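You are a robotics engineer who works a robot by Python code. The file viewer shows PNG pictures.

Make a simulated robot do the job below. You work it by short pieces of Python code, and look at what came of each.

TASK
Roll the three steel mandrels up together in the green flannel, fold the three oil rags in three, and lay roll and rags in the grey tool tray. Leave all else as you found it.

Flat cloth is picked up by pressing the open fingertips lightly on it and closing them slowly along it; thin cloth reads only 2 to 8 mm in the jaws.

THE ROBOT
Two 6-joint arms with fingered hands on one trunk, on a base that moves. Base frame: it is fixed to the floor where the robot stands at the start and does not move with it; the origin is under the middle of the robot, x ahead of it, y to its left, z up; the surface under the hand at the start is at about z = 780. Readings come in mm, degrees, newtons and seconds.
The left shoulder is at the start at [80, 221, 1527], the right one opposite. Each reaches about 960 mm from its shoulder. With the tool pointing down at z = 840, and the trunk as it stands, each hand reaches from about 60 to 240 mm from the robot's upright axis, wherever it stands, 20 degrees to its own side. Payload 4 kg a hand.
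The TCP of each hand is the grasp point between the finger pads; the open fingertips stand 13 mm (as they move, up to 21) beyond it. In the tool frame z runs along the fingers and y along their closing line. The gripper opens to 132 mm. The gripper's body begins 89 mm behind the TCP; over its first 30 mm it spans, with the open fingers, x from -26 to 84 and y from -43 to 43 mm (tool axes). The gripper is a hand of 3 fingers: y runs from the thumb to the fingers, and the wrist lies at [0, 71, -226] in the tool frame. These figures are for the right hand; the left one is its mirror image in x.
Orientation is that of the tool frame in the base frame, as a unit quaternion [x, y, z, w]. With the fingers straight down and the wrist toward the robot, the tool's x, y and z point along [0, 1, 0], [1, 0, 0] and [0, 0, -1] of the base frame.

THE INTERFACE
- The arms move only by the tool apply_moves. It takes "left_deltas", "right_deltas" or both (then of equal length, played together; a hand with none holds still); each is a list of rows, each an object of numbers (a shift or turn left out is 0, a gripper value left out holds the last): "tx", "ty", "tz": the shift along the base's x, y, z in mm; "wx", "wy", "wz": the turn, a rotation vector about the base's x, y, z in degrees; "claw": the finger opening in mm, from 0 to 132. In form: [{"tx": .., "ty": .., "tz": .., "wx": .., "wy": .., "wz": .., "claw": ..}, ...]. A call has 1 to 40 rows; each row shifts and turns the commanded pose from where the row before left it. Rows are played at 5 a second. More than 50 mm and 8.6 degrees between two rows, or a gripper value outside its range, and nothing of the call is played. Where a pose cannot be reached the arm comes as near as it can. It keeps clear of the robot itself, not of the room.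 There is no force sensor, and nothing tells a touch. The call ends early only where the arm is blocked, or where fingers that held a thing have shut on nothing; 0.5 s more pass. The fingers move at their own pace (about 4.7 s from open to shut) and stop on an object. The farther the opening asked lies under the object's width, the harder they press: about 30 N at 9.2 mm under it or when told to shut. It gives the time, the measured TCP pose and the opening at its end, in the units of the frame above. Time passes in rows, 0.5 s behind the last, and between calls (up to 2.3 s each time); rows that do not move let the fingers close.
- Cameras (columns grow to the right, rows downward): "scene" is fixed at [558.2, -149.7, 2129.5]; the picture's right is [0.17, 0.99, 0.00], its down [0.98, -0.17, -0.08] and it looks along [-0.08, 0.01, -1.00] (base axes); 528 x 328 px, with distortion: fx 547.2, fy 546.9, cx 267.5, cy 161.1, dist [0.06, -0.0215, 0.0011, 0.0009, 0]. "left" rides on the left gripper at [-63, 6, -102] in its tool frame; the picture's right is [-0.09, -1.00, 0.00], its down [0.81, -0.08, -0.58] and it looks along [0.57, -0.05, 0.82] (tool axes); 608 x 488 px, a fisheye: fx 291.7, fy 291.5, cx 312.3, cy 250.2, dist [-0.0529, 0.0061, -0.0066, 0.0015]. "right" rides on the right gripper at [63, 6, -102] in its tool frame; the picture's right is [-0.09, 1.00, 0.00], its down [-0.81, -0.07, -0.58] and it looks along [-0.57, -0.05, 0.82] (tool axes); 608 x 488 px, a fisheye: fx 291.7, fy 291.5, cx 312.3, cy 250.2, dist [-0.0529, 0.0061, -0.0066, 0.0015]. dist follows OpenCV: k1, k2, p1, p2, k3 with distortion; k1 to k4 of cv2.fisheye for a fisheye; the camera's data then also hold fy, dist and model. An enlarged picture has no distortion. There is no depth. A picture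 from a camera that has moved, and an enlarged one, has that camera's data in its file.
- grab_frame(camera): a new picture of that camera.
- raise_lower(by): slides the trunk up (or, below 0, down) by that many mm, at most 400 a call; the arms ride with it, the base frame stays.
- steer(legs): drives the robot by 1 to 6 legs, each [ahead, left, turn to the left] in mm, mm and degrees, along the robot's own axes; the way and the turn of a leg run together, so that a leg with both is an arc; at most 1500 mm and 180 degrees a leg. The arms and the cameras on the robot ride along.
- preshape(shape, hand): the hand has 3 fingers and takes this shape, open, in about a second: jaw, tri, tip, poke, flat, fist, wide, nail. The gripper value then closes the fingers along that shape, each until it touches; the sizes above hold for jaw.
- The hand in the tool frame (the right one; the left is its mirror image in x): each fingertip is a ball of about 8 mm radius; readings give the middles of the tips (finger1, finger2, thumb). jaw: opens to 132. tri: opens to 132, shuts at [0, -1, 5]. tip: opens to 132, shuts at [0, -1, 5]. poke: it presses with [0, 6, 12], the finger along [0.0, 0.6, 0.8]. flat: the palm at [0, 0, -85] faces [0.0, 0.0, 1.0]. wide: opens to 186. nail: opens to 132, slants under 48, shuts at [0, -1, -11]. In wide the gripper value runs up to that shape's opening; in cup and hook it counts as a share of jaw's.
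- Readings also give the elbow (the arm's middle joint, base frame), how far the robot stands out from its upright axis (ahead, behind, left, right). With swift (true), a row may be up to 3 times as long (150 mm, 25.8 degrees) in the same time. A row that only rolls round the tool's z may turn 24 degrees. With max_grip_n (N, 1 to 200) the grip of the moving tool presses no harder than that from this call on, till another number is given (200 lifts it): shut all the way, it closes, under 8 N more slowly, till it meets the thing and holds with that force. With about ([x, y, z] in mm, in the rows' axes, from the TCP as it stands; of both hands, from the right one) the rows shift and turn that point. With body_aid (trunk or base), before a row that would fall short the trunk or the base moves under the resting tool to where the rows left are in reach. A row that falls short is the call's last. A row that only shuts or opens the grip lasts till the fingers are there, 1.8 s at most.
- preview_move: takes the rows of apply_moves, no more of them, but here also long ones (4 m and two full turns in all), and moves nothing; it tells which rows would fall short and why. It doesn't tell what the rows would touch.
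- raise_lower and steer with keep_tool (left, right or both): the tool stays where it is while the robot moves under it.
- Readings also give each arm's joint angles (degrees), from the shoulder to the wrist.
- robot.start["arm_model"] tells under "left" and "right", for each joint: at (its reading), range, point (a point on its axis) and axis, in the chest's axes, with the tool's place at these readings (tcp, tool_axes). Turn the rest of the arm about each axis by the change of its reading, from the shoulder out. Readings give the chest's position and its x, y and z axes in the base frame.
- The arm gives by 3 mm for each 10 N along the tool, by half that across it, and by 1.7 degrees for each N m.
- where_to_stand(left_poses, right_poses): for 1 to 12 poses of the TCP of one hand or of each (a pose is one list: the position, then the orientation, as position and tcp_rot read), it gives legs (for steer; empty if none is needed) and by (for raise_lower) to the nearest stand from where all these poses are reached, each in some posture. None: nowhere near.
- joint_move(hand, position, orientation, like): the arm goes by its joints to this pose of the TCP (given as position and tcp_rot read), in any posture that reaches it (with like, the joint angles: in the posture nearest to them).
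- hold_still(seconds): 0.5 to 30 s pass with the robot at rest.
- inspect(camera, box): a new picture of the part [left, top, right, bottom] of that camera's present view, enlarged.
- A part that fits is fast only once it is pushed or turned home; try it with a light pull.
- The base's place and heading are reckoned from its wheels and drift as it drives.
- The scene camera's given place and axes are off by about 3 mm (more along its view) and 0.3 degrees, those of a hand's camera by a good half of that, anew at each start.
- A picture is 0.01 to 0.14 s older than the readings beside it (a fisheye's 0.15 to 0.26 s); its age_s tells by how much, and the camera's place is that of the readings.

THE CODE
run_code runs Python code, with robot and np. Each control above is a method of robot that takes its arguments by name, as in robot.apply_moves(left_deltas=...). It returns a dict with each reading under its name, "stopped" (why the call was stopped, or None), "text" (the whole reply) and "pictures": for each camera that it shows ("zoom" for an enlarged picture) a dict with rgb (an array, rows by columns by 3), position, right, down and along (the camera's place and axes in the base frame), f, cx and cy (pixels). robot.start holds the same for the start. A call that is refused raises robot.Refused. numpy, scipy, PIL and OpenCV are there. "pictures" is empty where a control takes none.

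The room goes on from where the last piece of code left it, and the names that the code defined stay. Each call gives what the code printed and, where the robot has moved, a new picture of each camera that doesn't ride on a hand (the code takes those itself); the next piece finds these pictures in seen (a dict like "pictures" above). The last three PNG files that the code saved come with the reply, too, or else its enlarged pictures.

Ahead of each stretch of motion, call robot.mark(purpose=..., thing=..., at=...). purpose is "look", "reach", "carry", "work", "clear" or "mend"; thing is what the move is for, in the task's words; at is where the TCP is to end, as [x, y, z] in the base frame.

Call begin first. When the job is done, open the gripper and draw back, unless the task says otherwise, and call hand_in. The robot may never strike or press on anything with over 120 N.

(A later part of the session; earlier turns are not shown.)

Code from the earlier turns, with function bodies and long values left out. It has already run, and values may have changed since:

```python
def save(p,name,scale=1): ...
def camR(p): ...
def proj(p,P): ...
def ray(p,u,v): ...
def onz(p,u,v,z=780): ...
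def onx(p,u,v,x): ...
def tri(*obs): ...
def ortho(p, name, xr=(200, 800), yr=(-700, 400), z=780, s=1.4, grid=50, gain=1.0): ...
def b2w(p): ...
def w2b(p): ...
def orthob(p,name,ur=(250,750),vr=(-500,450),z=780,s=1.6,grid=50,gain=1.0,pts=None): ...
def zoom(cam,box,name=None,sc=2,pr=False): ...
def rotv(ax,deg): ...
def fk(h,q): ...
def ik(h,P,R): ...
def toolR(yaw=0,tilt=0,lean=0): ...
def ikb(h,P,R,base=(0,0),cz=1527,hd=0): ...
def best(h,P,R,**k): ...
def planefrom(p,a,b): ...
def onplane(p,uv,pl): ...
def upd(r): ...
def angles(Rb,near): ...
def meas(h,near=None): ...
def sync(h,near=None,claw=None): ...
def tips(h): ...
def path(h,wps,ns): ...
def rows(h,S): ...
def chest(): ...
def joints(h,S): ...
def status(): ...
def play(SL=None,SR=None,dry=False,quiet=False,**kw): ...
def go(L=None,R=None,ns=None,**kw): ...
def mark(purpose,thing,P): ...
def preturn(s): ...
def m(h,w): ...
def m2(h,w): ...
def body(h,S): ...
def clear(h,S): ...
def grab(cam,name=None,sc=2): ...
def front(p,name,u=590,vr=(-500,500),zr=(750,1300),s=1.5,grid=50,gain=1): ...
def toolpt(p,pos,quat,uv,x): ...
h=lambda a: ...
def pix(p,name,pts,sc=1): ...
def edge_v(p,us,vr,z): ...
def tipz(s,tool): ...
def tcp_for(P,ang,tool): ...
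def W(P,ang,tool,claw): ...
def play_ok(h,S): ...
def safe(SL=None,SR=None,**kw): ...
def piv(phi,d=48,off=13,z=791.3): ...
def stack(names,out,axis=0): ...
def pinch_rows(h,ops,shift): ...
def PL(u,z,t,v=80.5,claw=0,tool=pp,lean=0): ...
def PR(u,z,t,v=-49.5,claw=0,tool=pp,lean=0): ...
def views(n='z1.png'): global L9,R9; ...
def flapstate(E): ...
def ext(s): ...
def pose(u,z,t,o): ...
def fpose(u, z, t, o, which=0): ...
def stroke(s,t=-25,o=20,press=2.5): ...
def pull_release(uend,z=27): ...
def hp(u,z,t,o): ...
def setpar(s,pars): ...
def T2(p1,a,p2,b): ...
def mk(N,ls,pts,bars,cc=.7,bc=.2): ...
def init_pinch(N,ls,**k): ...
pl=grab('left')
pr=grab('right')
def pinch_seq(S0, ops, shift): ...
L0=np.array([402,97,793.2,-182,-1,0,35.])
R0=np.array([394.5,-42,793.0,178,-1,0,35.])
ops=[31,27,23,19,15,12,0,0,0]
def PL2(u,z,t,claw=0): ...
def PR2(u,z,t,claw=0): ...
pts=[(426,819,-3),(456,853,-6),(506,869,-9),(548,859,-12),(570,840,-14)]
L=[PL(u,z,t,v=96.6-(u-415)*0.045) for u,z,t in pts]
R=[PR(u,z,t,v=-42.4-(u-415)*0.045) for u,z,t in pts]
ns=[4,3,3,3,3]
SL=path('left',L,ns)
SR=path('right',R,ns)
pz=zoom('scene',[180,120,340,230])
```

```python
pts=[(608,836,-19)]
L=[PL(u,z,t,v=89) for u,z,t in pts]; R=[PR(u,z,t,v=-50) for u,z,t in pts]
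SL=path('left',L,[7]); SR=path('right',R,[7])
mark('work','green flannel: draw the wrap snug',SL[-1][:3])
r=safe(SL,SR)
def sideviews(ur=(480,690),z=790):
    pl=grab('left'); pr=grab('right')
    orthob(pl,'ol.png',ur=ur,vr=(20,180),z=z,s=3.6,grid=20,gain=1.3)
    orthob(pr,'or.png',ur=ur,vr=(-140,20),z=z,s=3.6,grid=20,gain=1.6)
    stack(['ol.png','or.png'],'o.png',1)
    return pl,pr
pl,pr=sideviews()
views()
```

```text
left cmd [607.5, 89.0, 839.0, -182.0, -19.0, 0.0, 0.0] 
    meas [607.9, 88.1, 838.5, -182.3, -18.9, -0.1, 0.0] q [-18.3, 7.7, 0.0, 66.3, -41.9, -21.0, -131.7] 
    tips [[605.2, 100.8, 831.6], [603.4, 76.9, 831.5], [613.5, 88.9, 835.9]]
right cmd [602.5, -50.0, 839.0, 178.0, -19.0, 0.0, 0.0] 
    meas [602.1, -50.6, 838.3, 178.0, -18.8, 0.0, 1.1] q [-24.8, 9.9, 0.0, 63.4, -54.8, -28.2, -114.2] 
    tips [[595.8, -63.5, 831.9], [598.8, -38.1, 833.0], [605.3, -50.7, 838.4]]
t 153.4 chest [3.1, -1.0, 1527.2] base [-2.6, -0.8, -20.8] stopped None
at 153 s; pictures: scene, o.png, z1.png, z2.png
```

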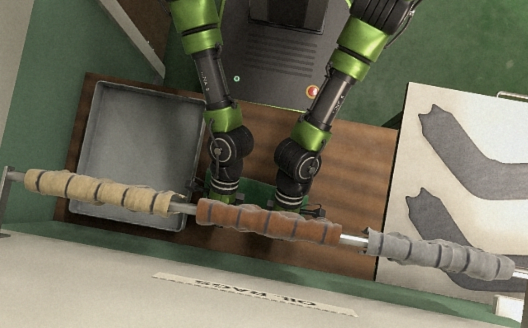

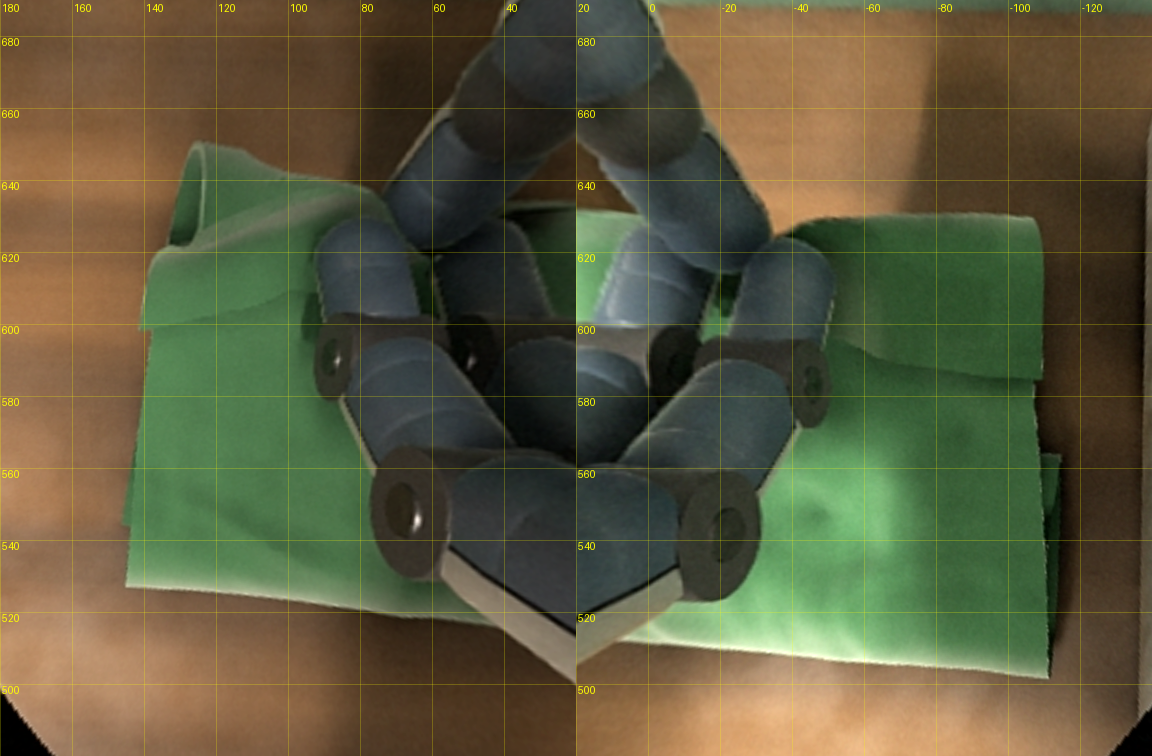

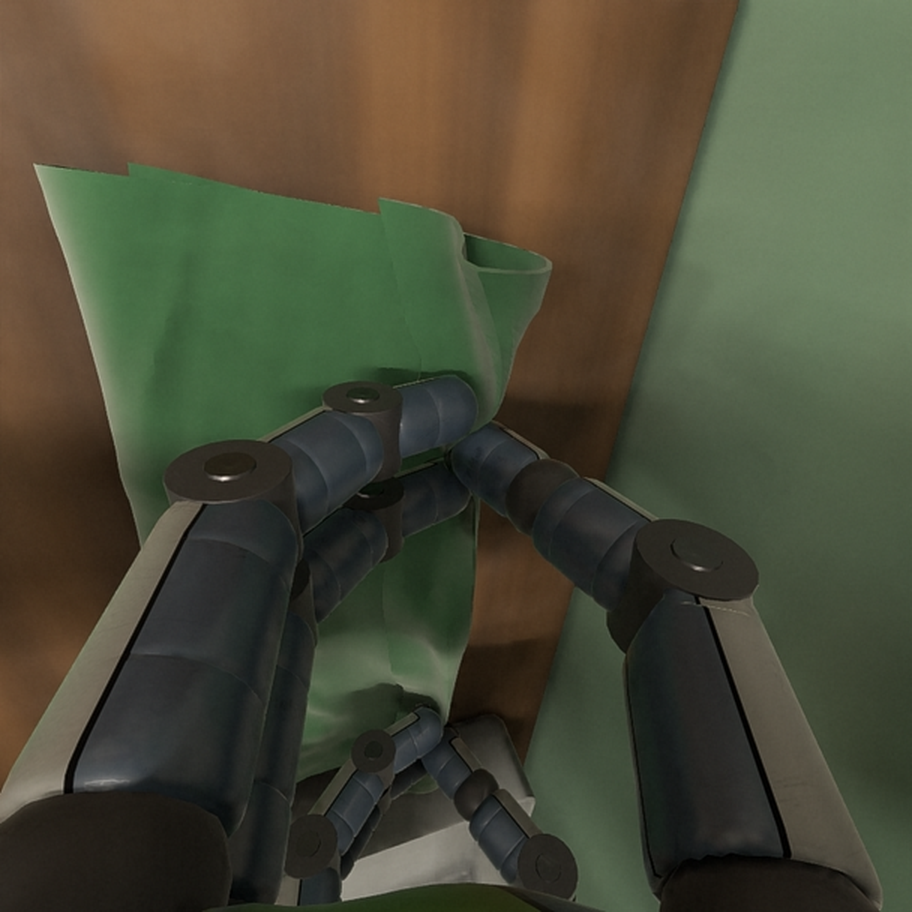

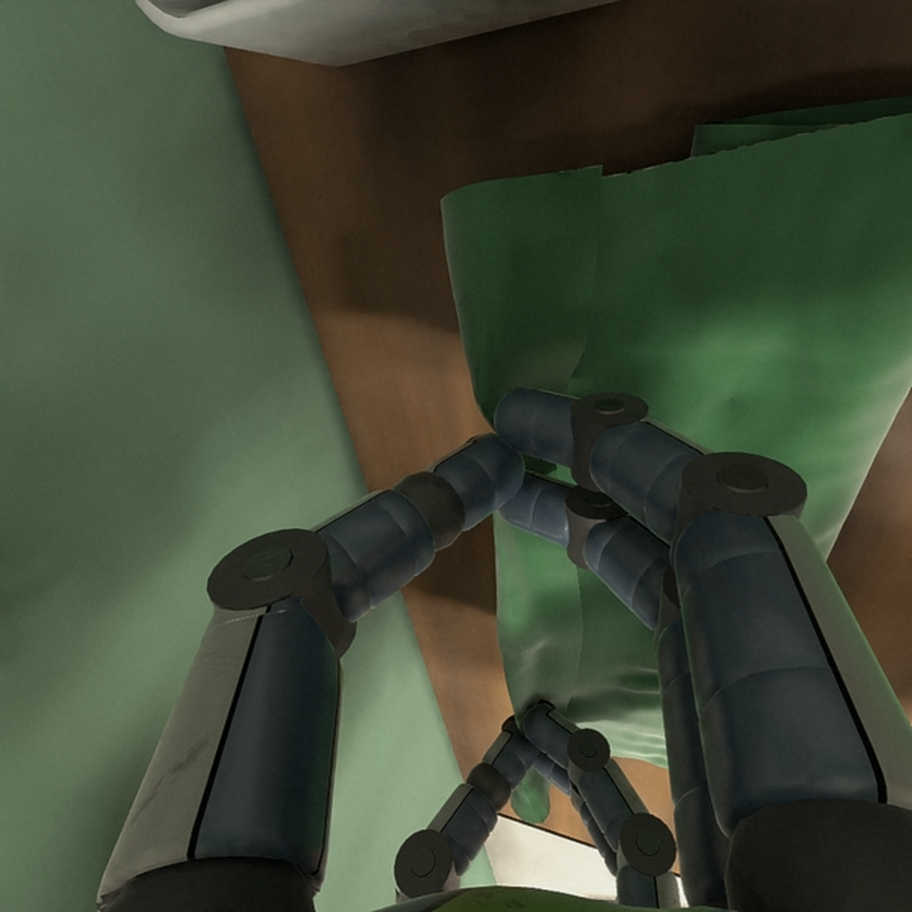

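```python
def FL(u,z,t,claw,v=89): return W((u,v,z),(-182,t,0),(0,claw/2+8,5),claw)
def FR(u,z,t,claw,v=-50): return W((u-5,v,z),(178,t,0),(0,claw/2+8,5),claw)
L=[PL(616,812,-24,v=89),FL(611,805,-27,16),FL(635,799.5,-30,16),FL(658,800,-32,16),FL(658,835,-30,16)]
R=[PR(616,812,-24,v=-50),FR(611,805,-27,16),FR(635,799.5,-30,16),FR(656,800,-32,16),FR(656,835,-30,16)]
ns=[4,4,3,3,4]
SL=path('left',L,ns); SR=path('right',R,ns)
SL[4:8,6]=16; SR[4:8,6]=16
print(np.round(SL,1))
for h,S in (('left',SL),('right',SR)):
    J=joints(h,S); print(np.round([j[0] for j in J])[::3], np.round(min(j[1] for j in J)), np.round(max(j[2] for j in J),1)); clear(h,S)
```

```text
[[ 608.3   89.   835.2 -182.   -19.6    0.     0. ]
 [ 610.4   89.   827.  -182.   -21.     0.     0. ]
 [ 612.9   89.   818.7 -182.   -22.7    0.     0. ]
 [ 615.2   89.   814.9 -182.   -24.     0.     0. ]
 [ 616.9   89.   815.2 -182.   -24.8    0.    16. ]
 [ 618.5   88.8  815.8 -182.   -25.5    0.    16. ]
 [ 620.3   88.7  816.4 -182.   -26.2    0.    16. ]
 [ 623.    88.6  816.7 -182.   -27.     0.    16. ]
 [ 628.8   88.6  815.5 -182.   -28.     0.    16. ]
 [ 637.6   88.6  813.1 -182.   -29.1    0.    16. ]
 [ 646.3   88.6  811.8 -182.   -30.     0.    16. ]
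 [ 655.6   88.6  811.9 -182.   -30.9    0.    16. ]
 [ 664.7   88.6  812.2 -182.   -31.7    0.    16. ]
 [ 668.9   88.6  812.7 -182.   -32.     0.    16. ]
 [ 669.1   88.6  818.4 -182.   -31.7    0.    16. ]
 [ 669.2   88.6  830.3 -182.   -31.     0.    16. ]
 [ 669.3   88.6  842.  -182.   -30.3    0.    16. ]
 [ 669.3   88.6  847.3 -182.   -30.     0.    16. ]]
[[ -18.    8.   65.  -45.  -20. -128.]
 [ -18.   10.   57.  -77.  -15.  -96.]
 [ -18.   10.   56.  -90.  -15.  -84.]
 [ -18.   13.   49. -112.  -16.  -61.]
 [ -17.   19.   38. -133.  -20.  -40.]
 [ -17.   17.   46. -119.  -16.  -55.]] 29.0 14.2
left elbow min [ 166.  173. 1161.] max [ 238.  193. 1188.] | wrist min [457.  94. 966.] max [ 495.   95. 1024.]
[[ -25.   11.   62.  -58.  -27. -111.]
 [ -25.   12.   53.  -81.  -25.  -87.]
 [ -25.   13.   52.  -89.  -25.  -80.]
 [ -25.   16.   44. -104.  -26.  -65.]
 [ -24.   23.   32. -120.  -28.  -48.]
 [ -24.   20.   41. -108.  -25.  -62.]] 28.0 10.4
right elbow min [ 176. -177. 1165.] max [ 251. -146. 1199.] | wrist min [453. -46. 967.] max [ 489.  -45. 1024.]
at 153 s; pictures: none, as the robot has not moved
```

```python
L=[PL(616,812,-20,v=89),FL(611,805,-21,16),FL(630,799.5,-22,16),FL(647,800,-23,16),FL(646,835,-23,16)]
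R=[PR(616,812,-20,v=-50),FR(611,805,-21,16),FR(630,799.5,-22,16),FR(649,800,-23,16),FR(648,835,-23,16)]
ns=[4,4,3,3,4]
SL=path('left',L,ns); SR=path('right',R,ns)
SL[4:8,6]=16; SR[4:8,6]=16
mark('clear','green flannel: lay the tail down and let go',SL[-1][:3])
r=safe(SL,SR)
pl,pr=sideviews()
views()
```

```text
left cmd [658.8, 88.6, 845.9, -182.0, -23.0, 0.0, 16.0] 
    meas [660.2, 87.8, 844.6, -182.2, -22.9, -0.1, 17.0] q [-16.7, 14.8, 0.0, 56.0, -57.4, -15.5, -117.0] 
    tips [[647.7, 99.6, 834.4], [646.9, 76.5, 832.9], [676.9, 87.2, 848.1]]
right cmd [655.8, -50.4, 845.9, 178.0, -23.0, 0.0, 16.0] 
    meas [655.4, -50.5, 845.3, 177.9, -22.7, -0.1, 15.9] q [-22.7, 17.3, 0.0, 52.6, -67.6, -23.7, -102.3] 
    tips [[642.0, -62.3, 833.7], [643.0, -37.7, 834.0], [673.9, -51.0, 849.1]]
t 158.4 chest [3.8, -1.2, 1527.2] base [-2.6, -0.8, -20.8] stopped None
at 158 s; pictures: scene, o.png, z1.png, z2.png
```

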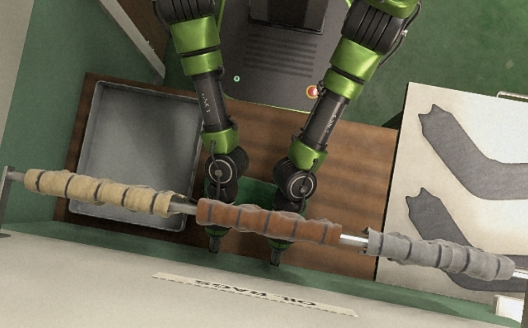

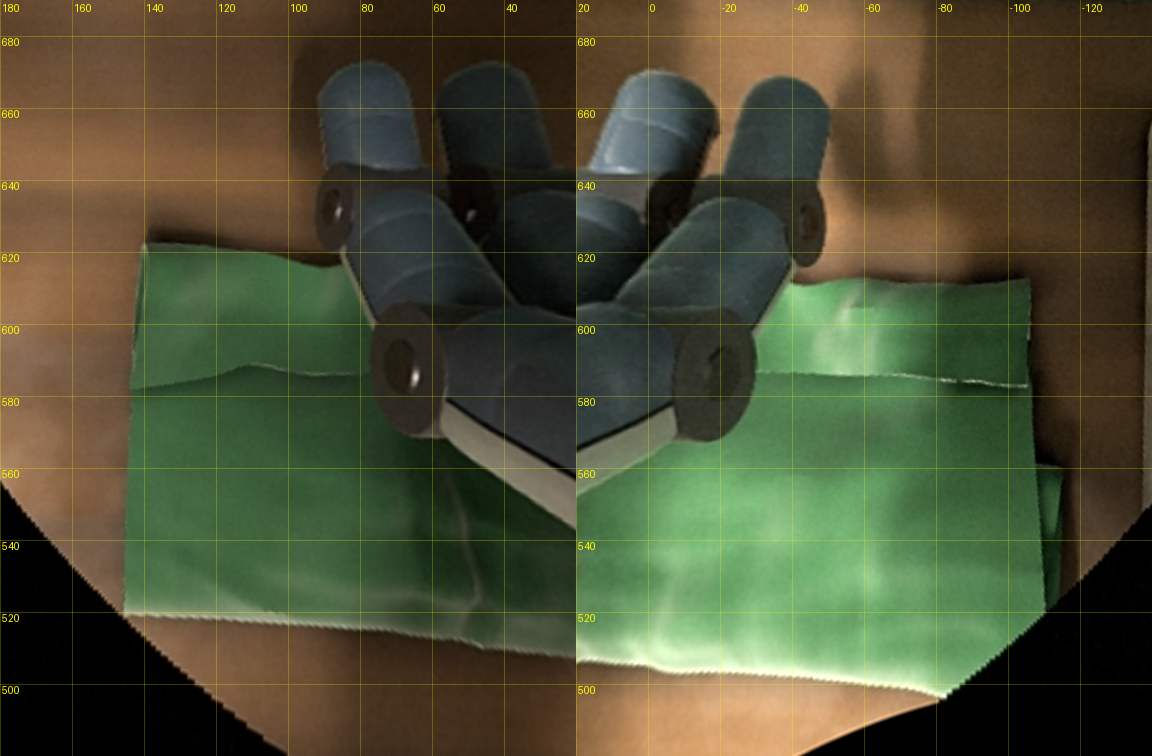

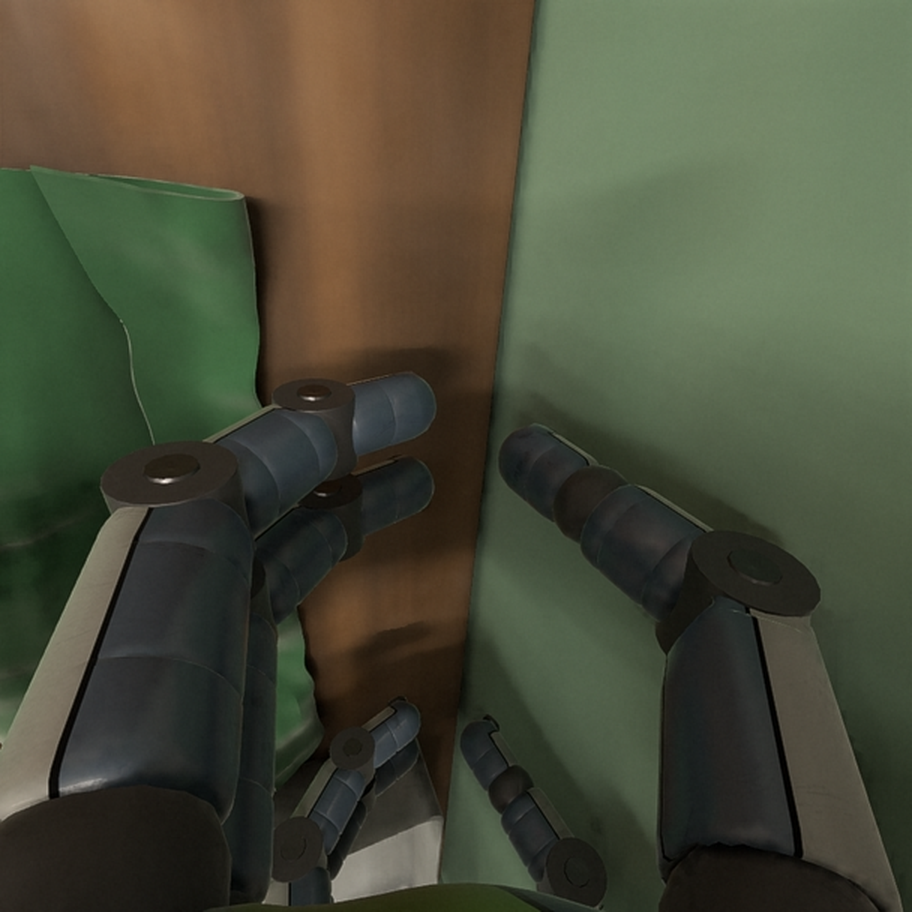

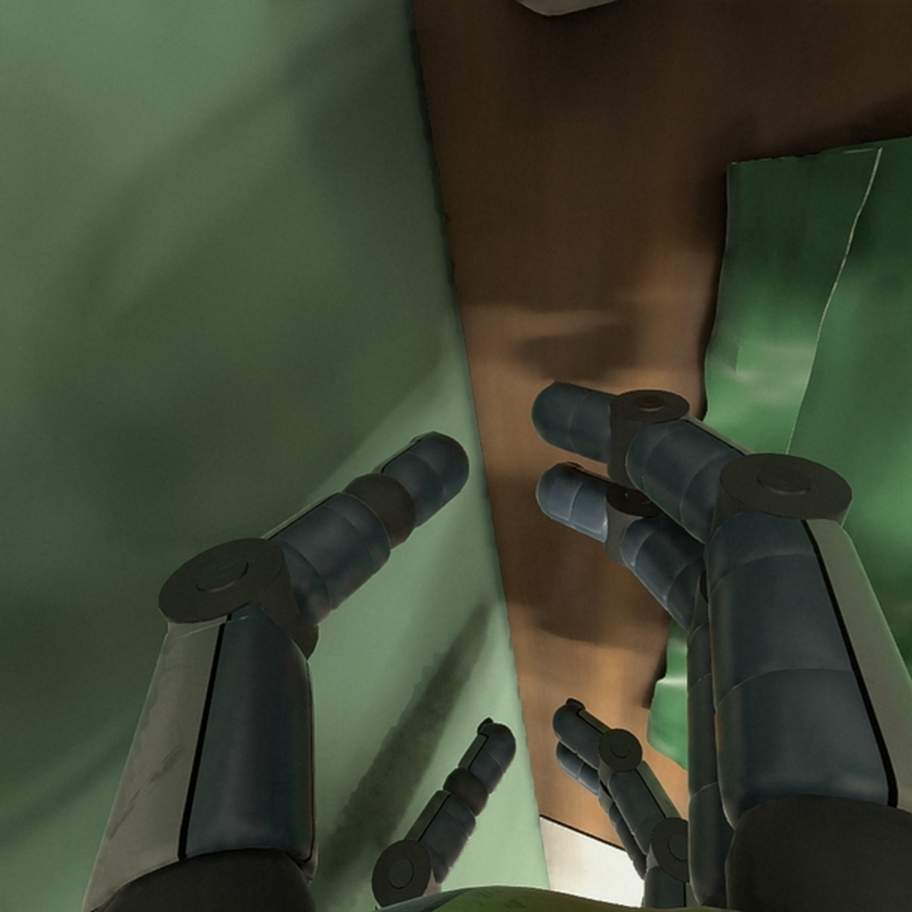

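```python
pl=grab('left'); pr=grab('right')
orthob(pl,'ol.png',ur=(560,720),vr=(-130,180),z=780.3,s=3.4,grid=20,gain=1.3)
orthob(pr,'or.png',ur=(560,720),vr=(-130,180),z=780.3,s=3.4,grid=20,gain=1.6)
stack(['ol.png','or.png'],'o.png',0)
print(np.round(w2b(pl['position']),1),np.round(w2b(pr['position']),1))
save(pl,'z1.png',2); 
```

```text
[617.9 152.4 936.7] [ 607.7 -111.6  936.6]
at 158 s; pictures: or.png, o.png, z1.png
```

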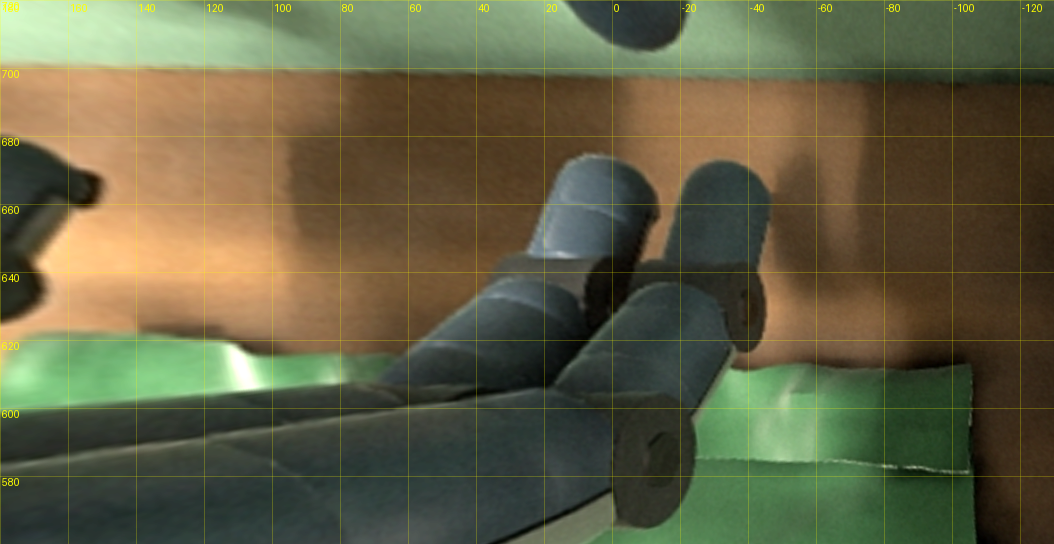

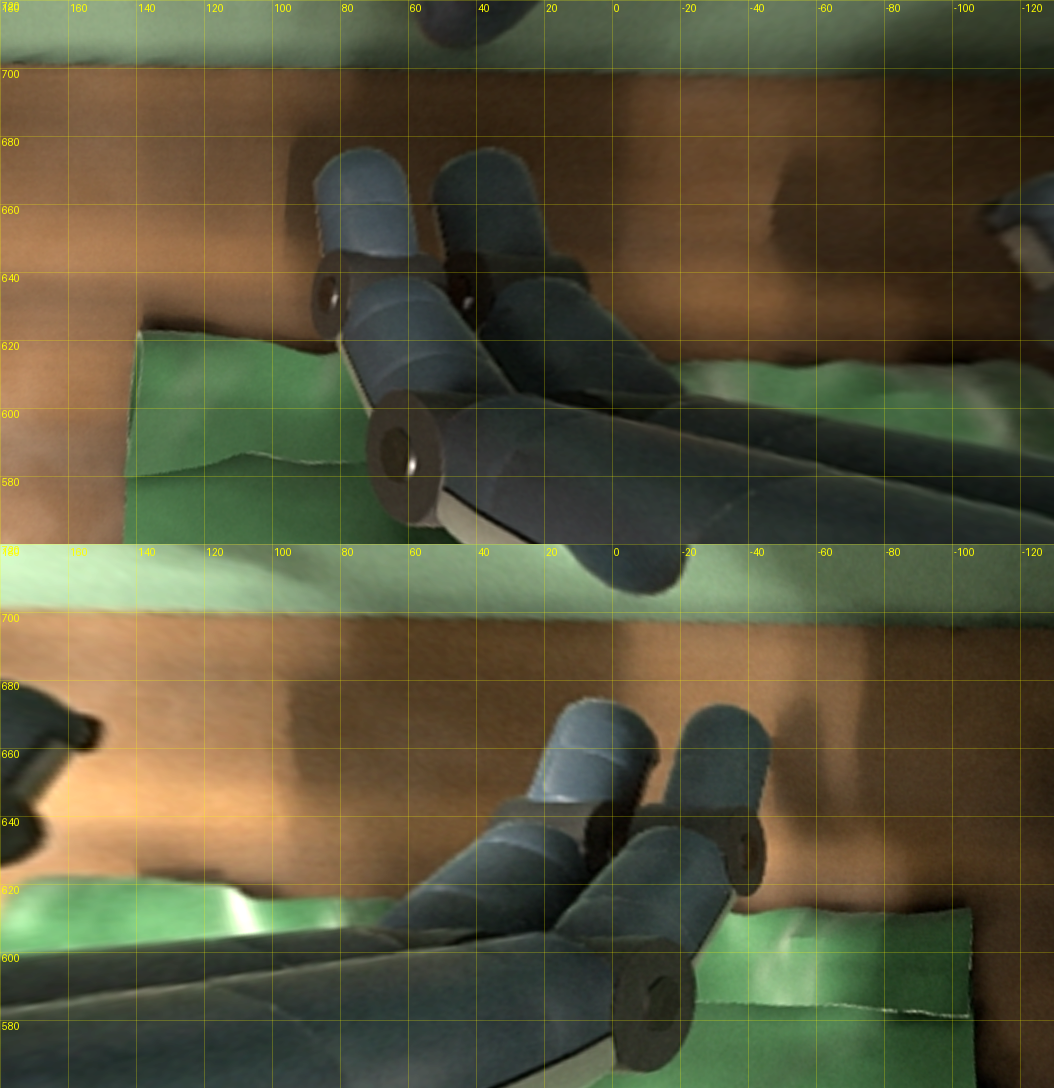

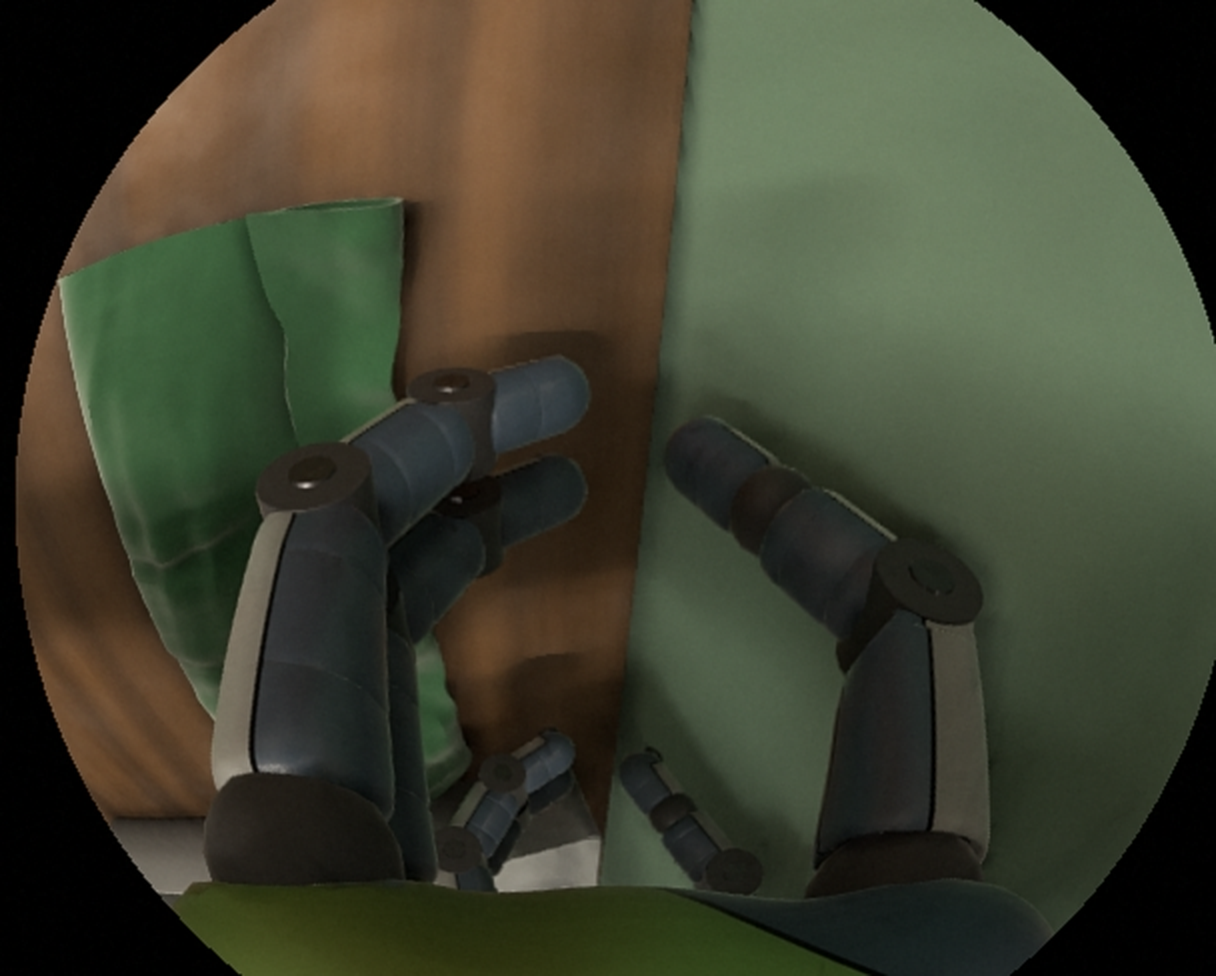

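```python
c_=14
L=[FL(596,815,-23,c_),FL(589,795.6,-23,c_),FL(612,793.2,-24,c_),FL(642,792.3,-25,c_),FL(651,797,-25,c_),FL(648,828,-24,c_)]
R=[FR(600,815,-23,c_),FR(593.5,793.2,-23,c_),FR(615,792.4,-24,c_),FR(642,791.6,-25,c_),FR(651,796,-25,c_),FR(648,828,-24,c_)]
ns=[5,4,4,4,2,3]
SL=path('left',L,ns); SR=path('right',R,ns)
mark('work','green flannel: stroke the folded hem out flat',SL[-1][:3])
r=safe(SL,SR)
pl,pr=sideviews()
views()
```

```text
left cmd [659.7, 88.6, 838.7, -182.0, -24.0, 0.0, 14.0] 
    meas [659.9, 88.5, 838.1, -182.2, -24.2, -0.3, 14.6] q [-16.8, 15.0, 0.0, 53.9, -68.6, -14.4, -105.7] 
    tips [[648.8, 100.8, 827.9], [648.4, 76.2, 827.5], [676.0, 88.3, 840.9]]
right cmd [654.7, -50.4, 838.7, 178.0, -24.0, 0.0, 14.0] 
    meas [654.7, -50.5, 837.9, 178.0, -24.1, 0.1, 13.5] q [-23.0, 17.6, 0.0, 50.0, -76.5, -23.1, -93.2] 
    tips [[642.2, -61.9, 827.5], [643.1, -38.1, 827.7], [671.2, -50.6, 840.4]]
t 164.1 chest [3.7, -1.1, 1527.2] base [-2.6, -0.8, -20.8] stopped None
at 164 s; pictures: scene, o.png, z1.png, z2.png
```

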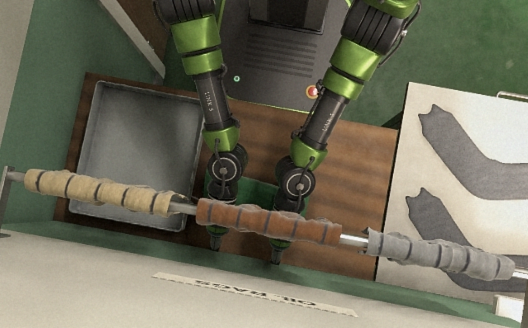

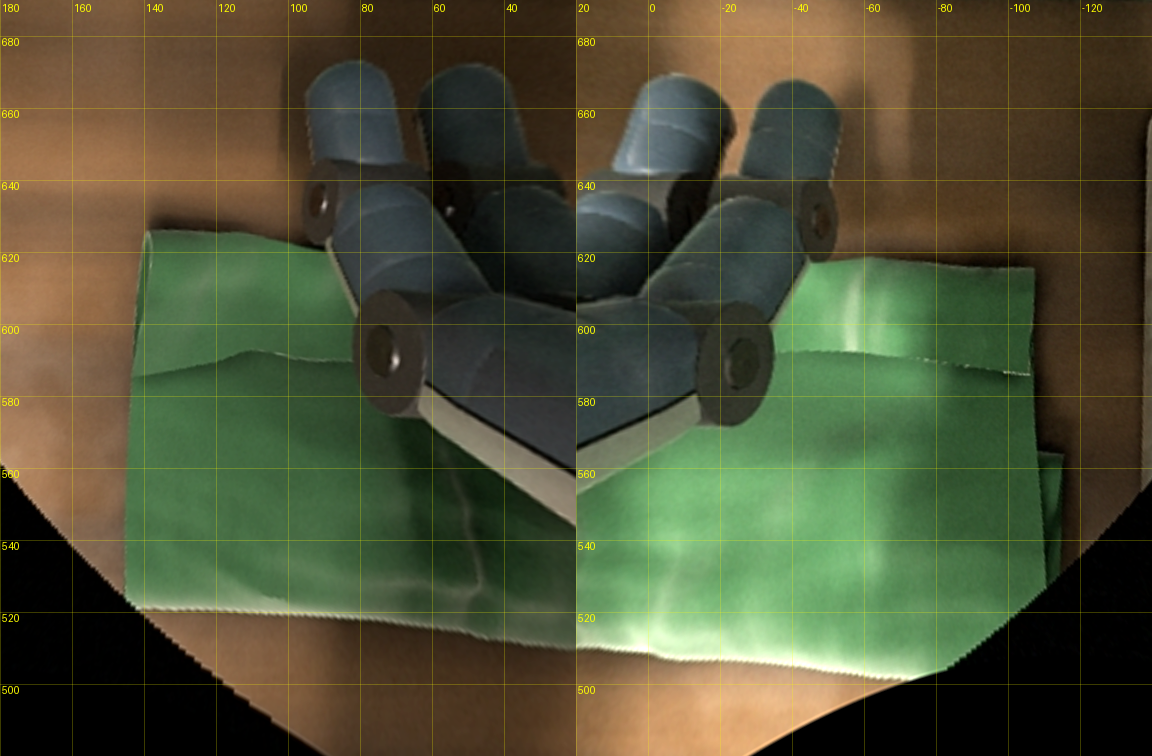

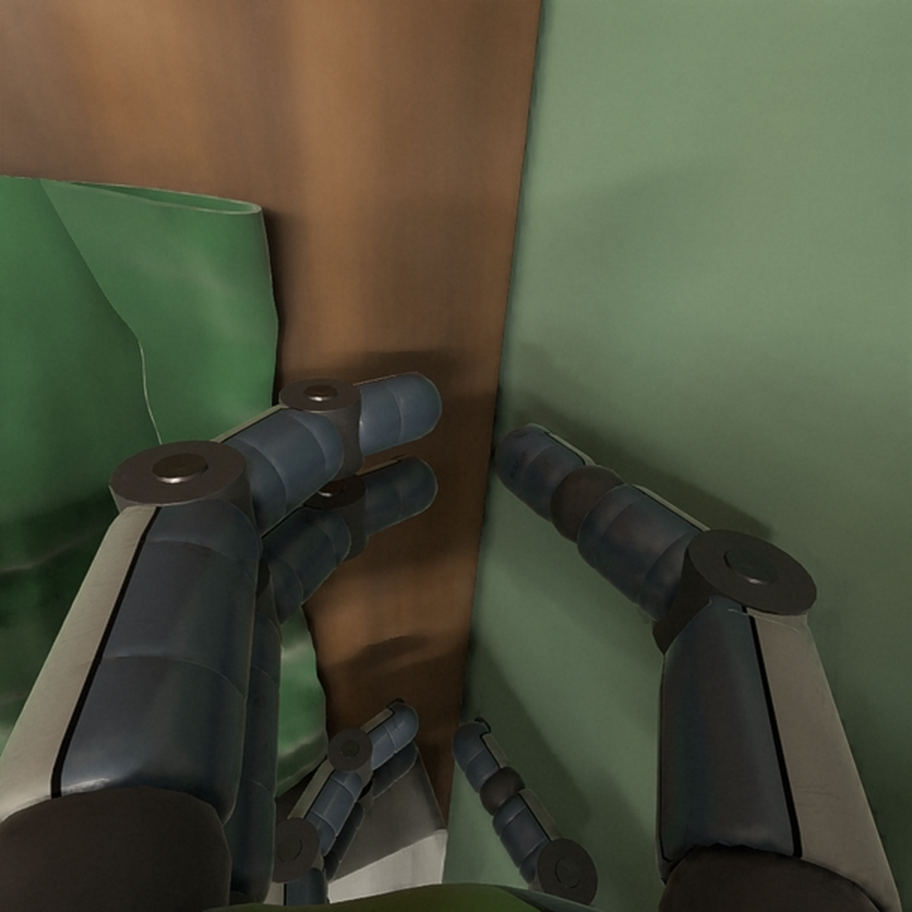

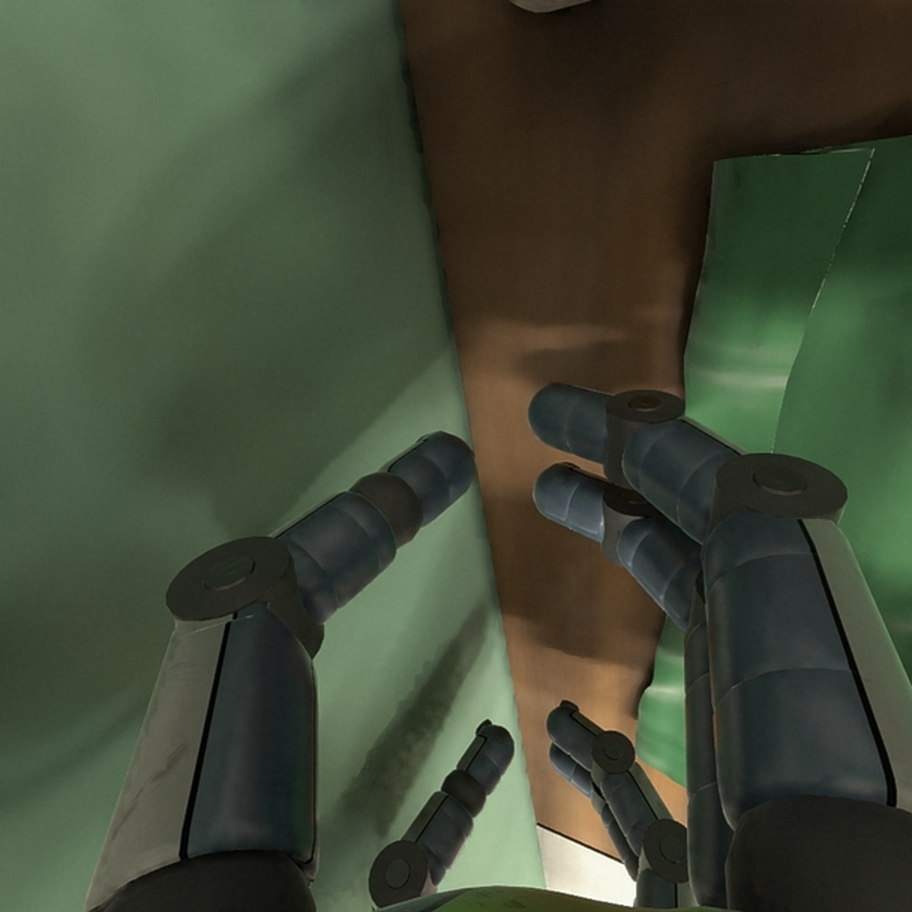

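```python
c_=14
def FL(u,v,z,t,claw): return W((u,v,z),(-184,t,0),(0,claw/2+8,5),claw)
def FR(u,v,z,t,claw): return W((u,v,z),(176,t,0),(0,claw/2+8,5),claw)
L=[FL(580,85,822,-20,c_),FL(562,85,803.5,-18,c_),FL(522,88.5,803.3,-18,c_)]
R=[FR(565,-38,822,-20,c_),FR(545,-35,802,-18,c_),FR(505,-31.5,801.8,-18,c_)]
ns=[5,4,7]
SL=path('left',L,ns); SR=path('right',R,ns)
mark('work','green flannel: roll the bundle',SL[-1][:3])
r=safe(SL,SR)
pl,pr=sideviews(ur=(450,660))
views()
```

```text
left cmd [534.7, 87.6, 812.7, -184.0, -18.0, 0.0, 14.0] 
    meas [534.7, 87.7, 813.0, -184.0, -18.2, -0.0, 14.6] q [-21.3, -1.7, 0.0, 73.0, -46.9, -20.3, -125.6] 
    tips [[523.7, 100.9, 803.8], [521.6, 75.9, 803.6], [550.9, 86.9, 814.1]]
right cmd [517.7, -32.4, 811.2, 176.0, -18.0, 0.0, 14.0] 
    meas [517.2, -32.3, 811.7, 176.2, -18.2, 0.1, 13.2] q [-33.6, 1.6, 0.0, 69.2, -62.0, -35.9, -101.4] 
    tips [[503.4, -43.3, 802.6], [505.1, -19.5, 802.8], [533.9, -33.0, 812.5]]
t 167.9 chest [2.4, -0.8, 1527.2] base [-2.6, -0.8, -20.8] stopped None
at 168 s; pictures: scene, o.png, z1.png, z2.png
```

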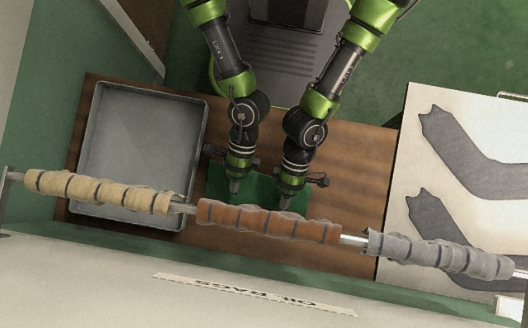

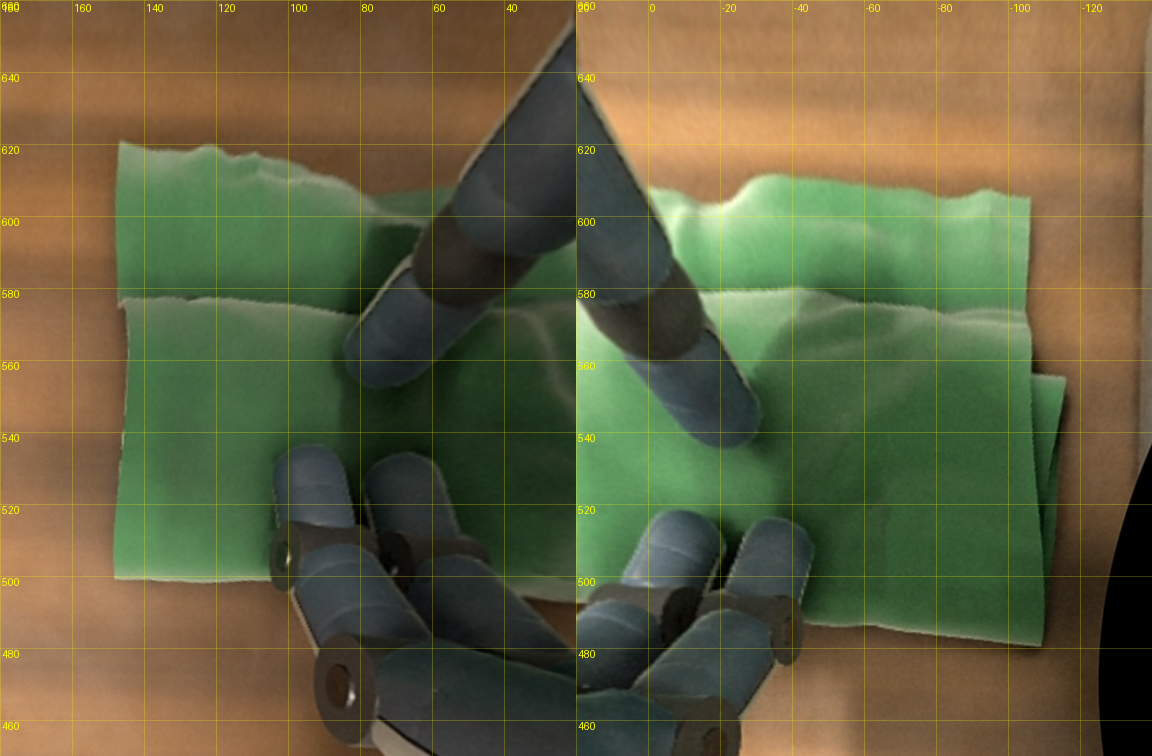

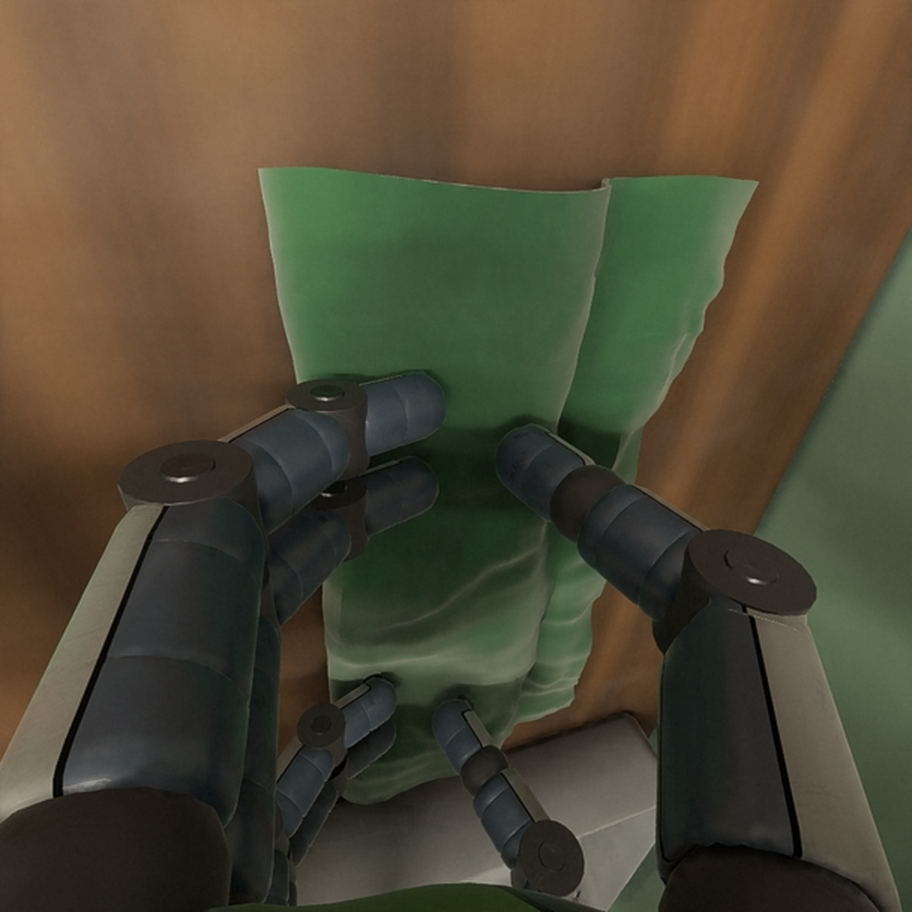

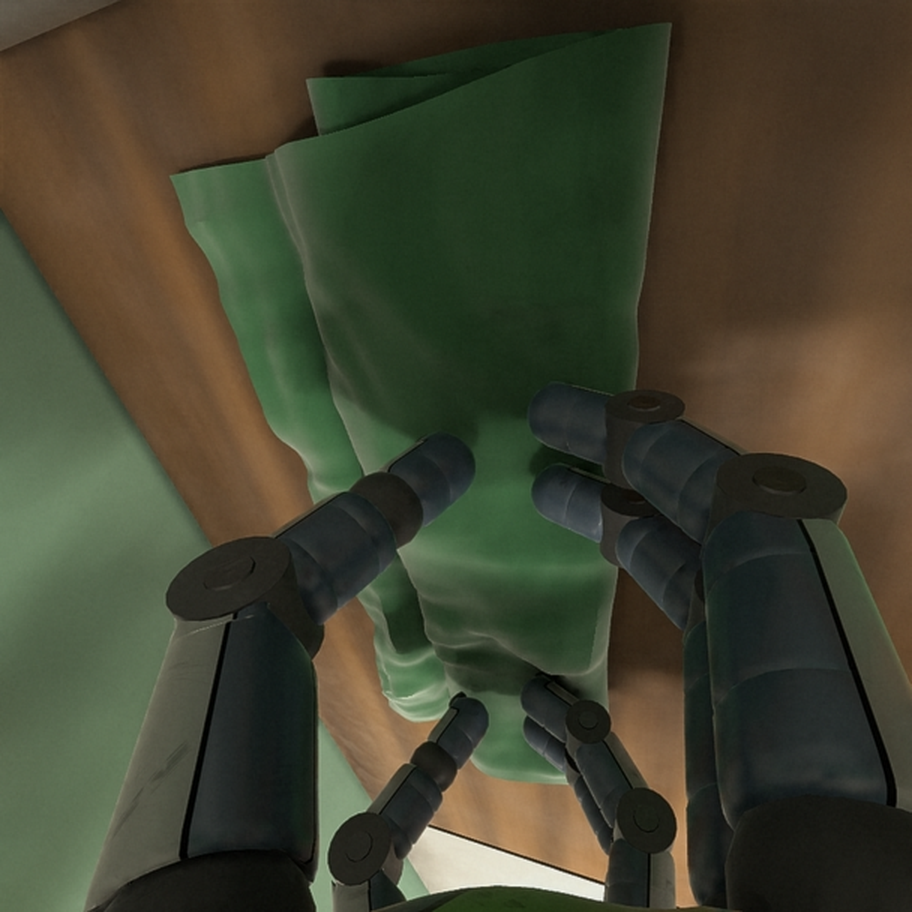

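```python
zs=zoom('scene',[195,150,325,225],'s.png',2)
zl=zoom('left',[190,60,520,240],'z1.png',2)
zr=zoom('right',[120,0,450,220],'z2.png',2)
```

```text
at 168 s; pictures: s.png, z1.png, z2.png
```

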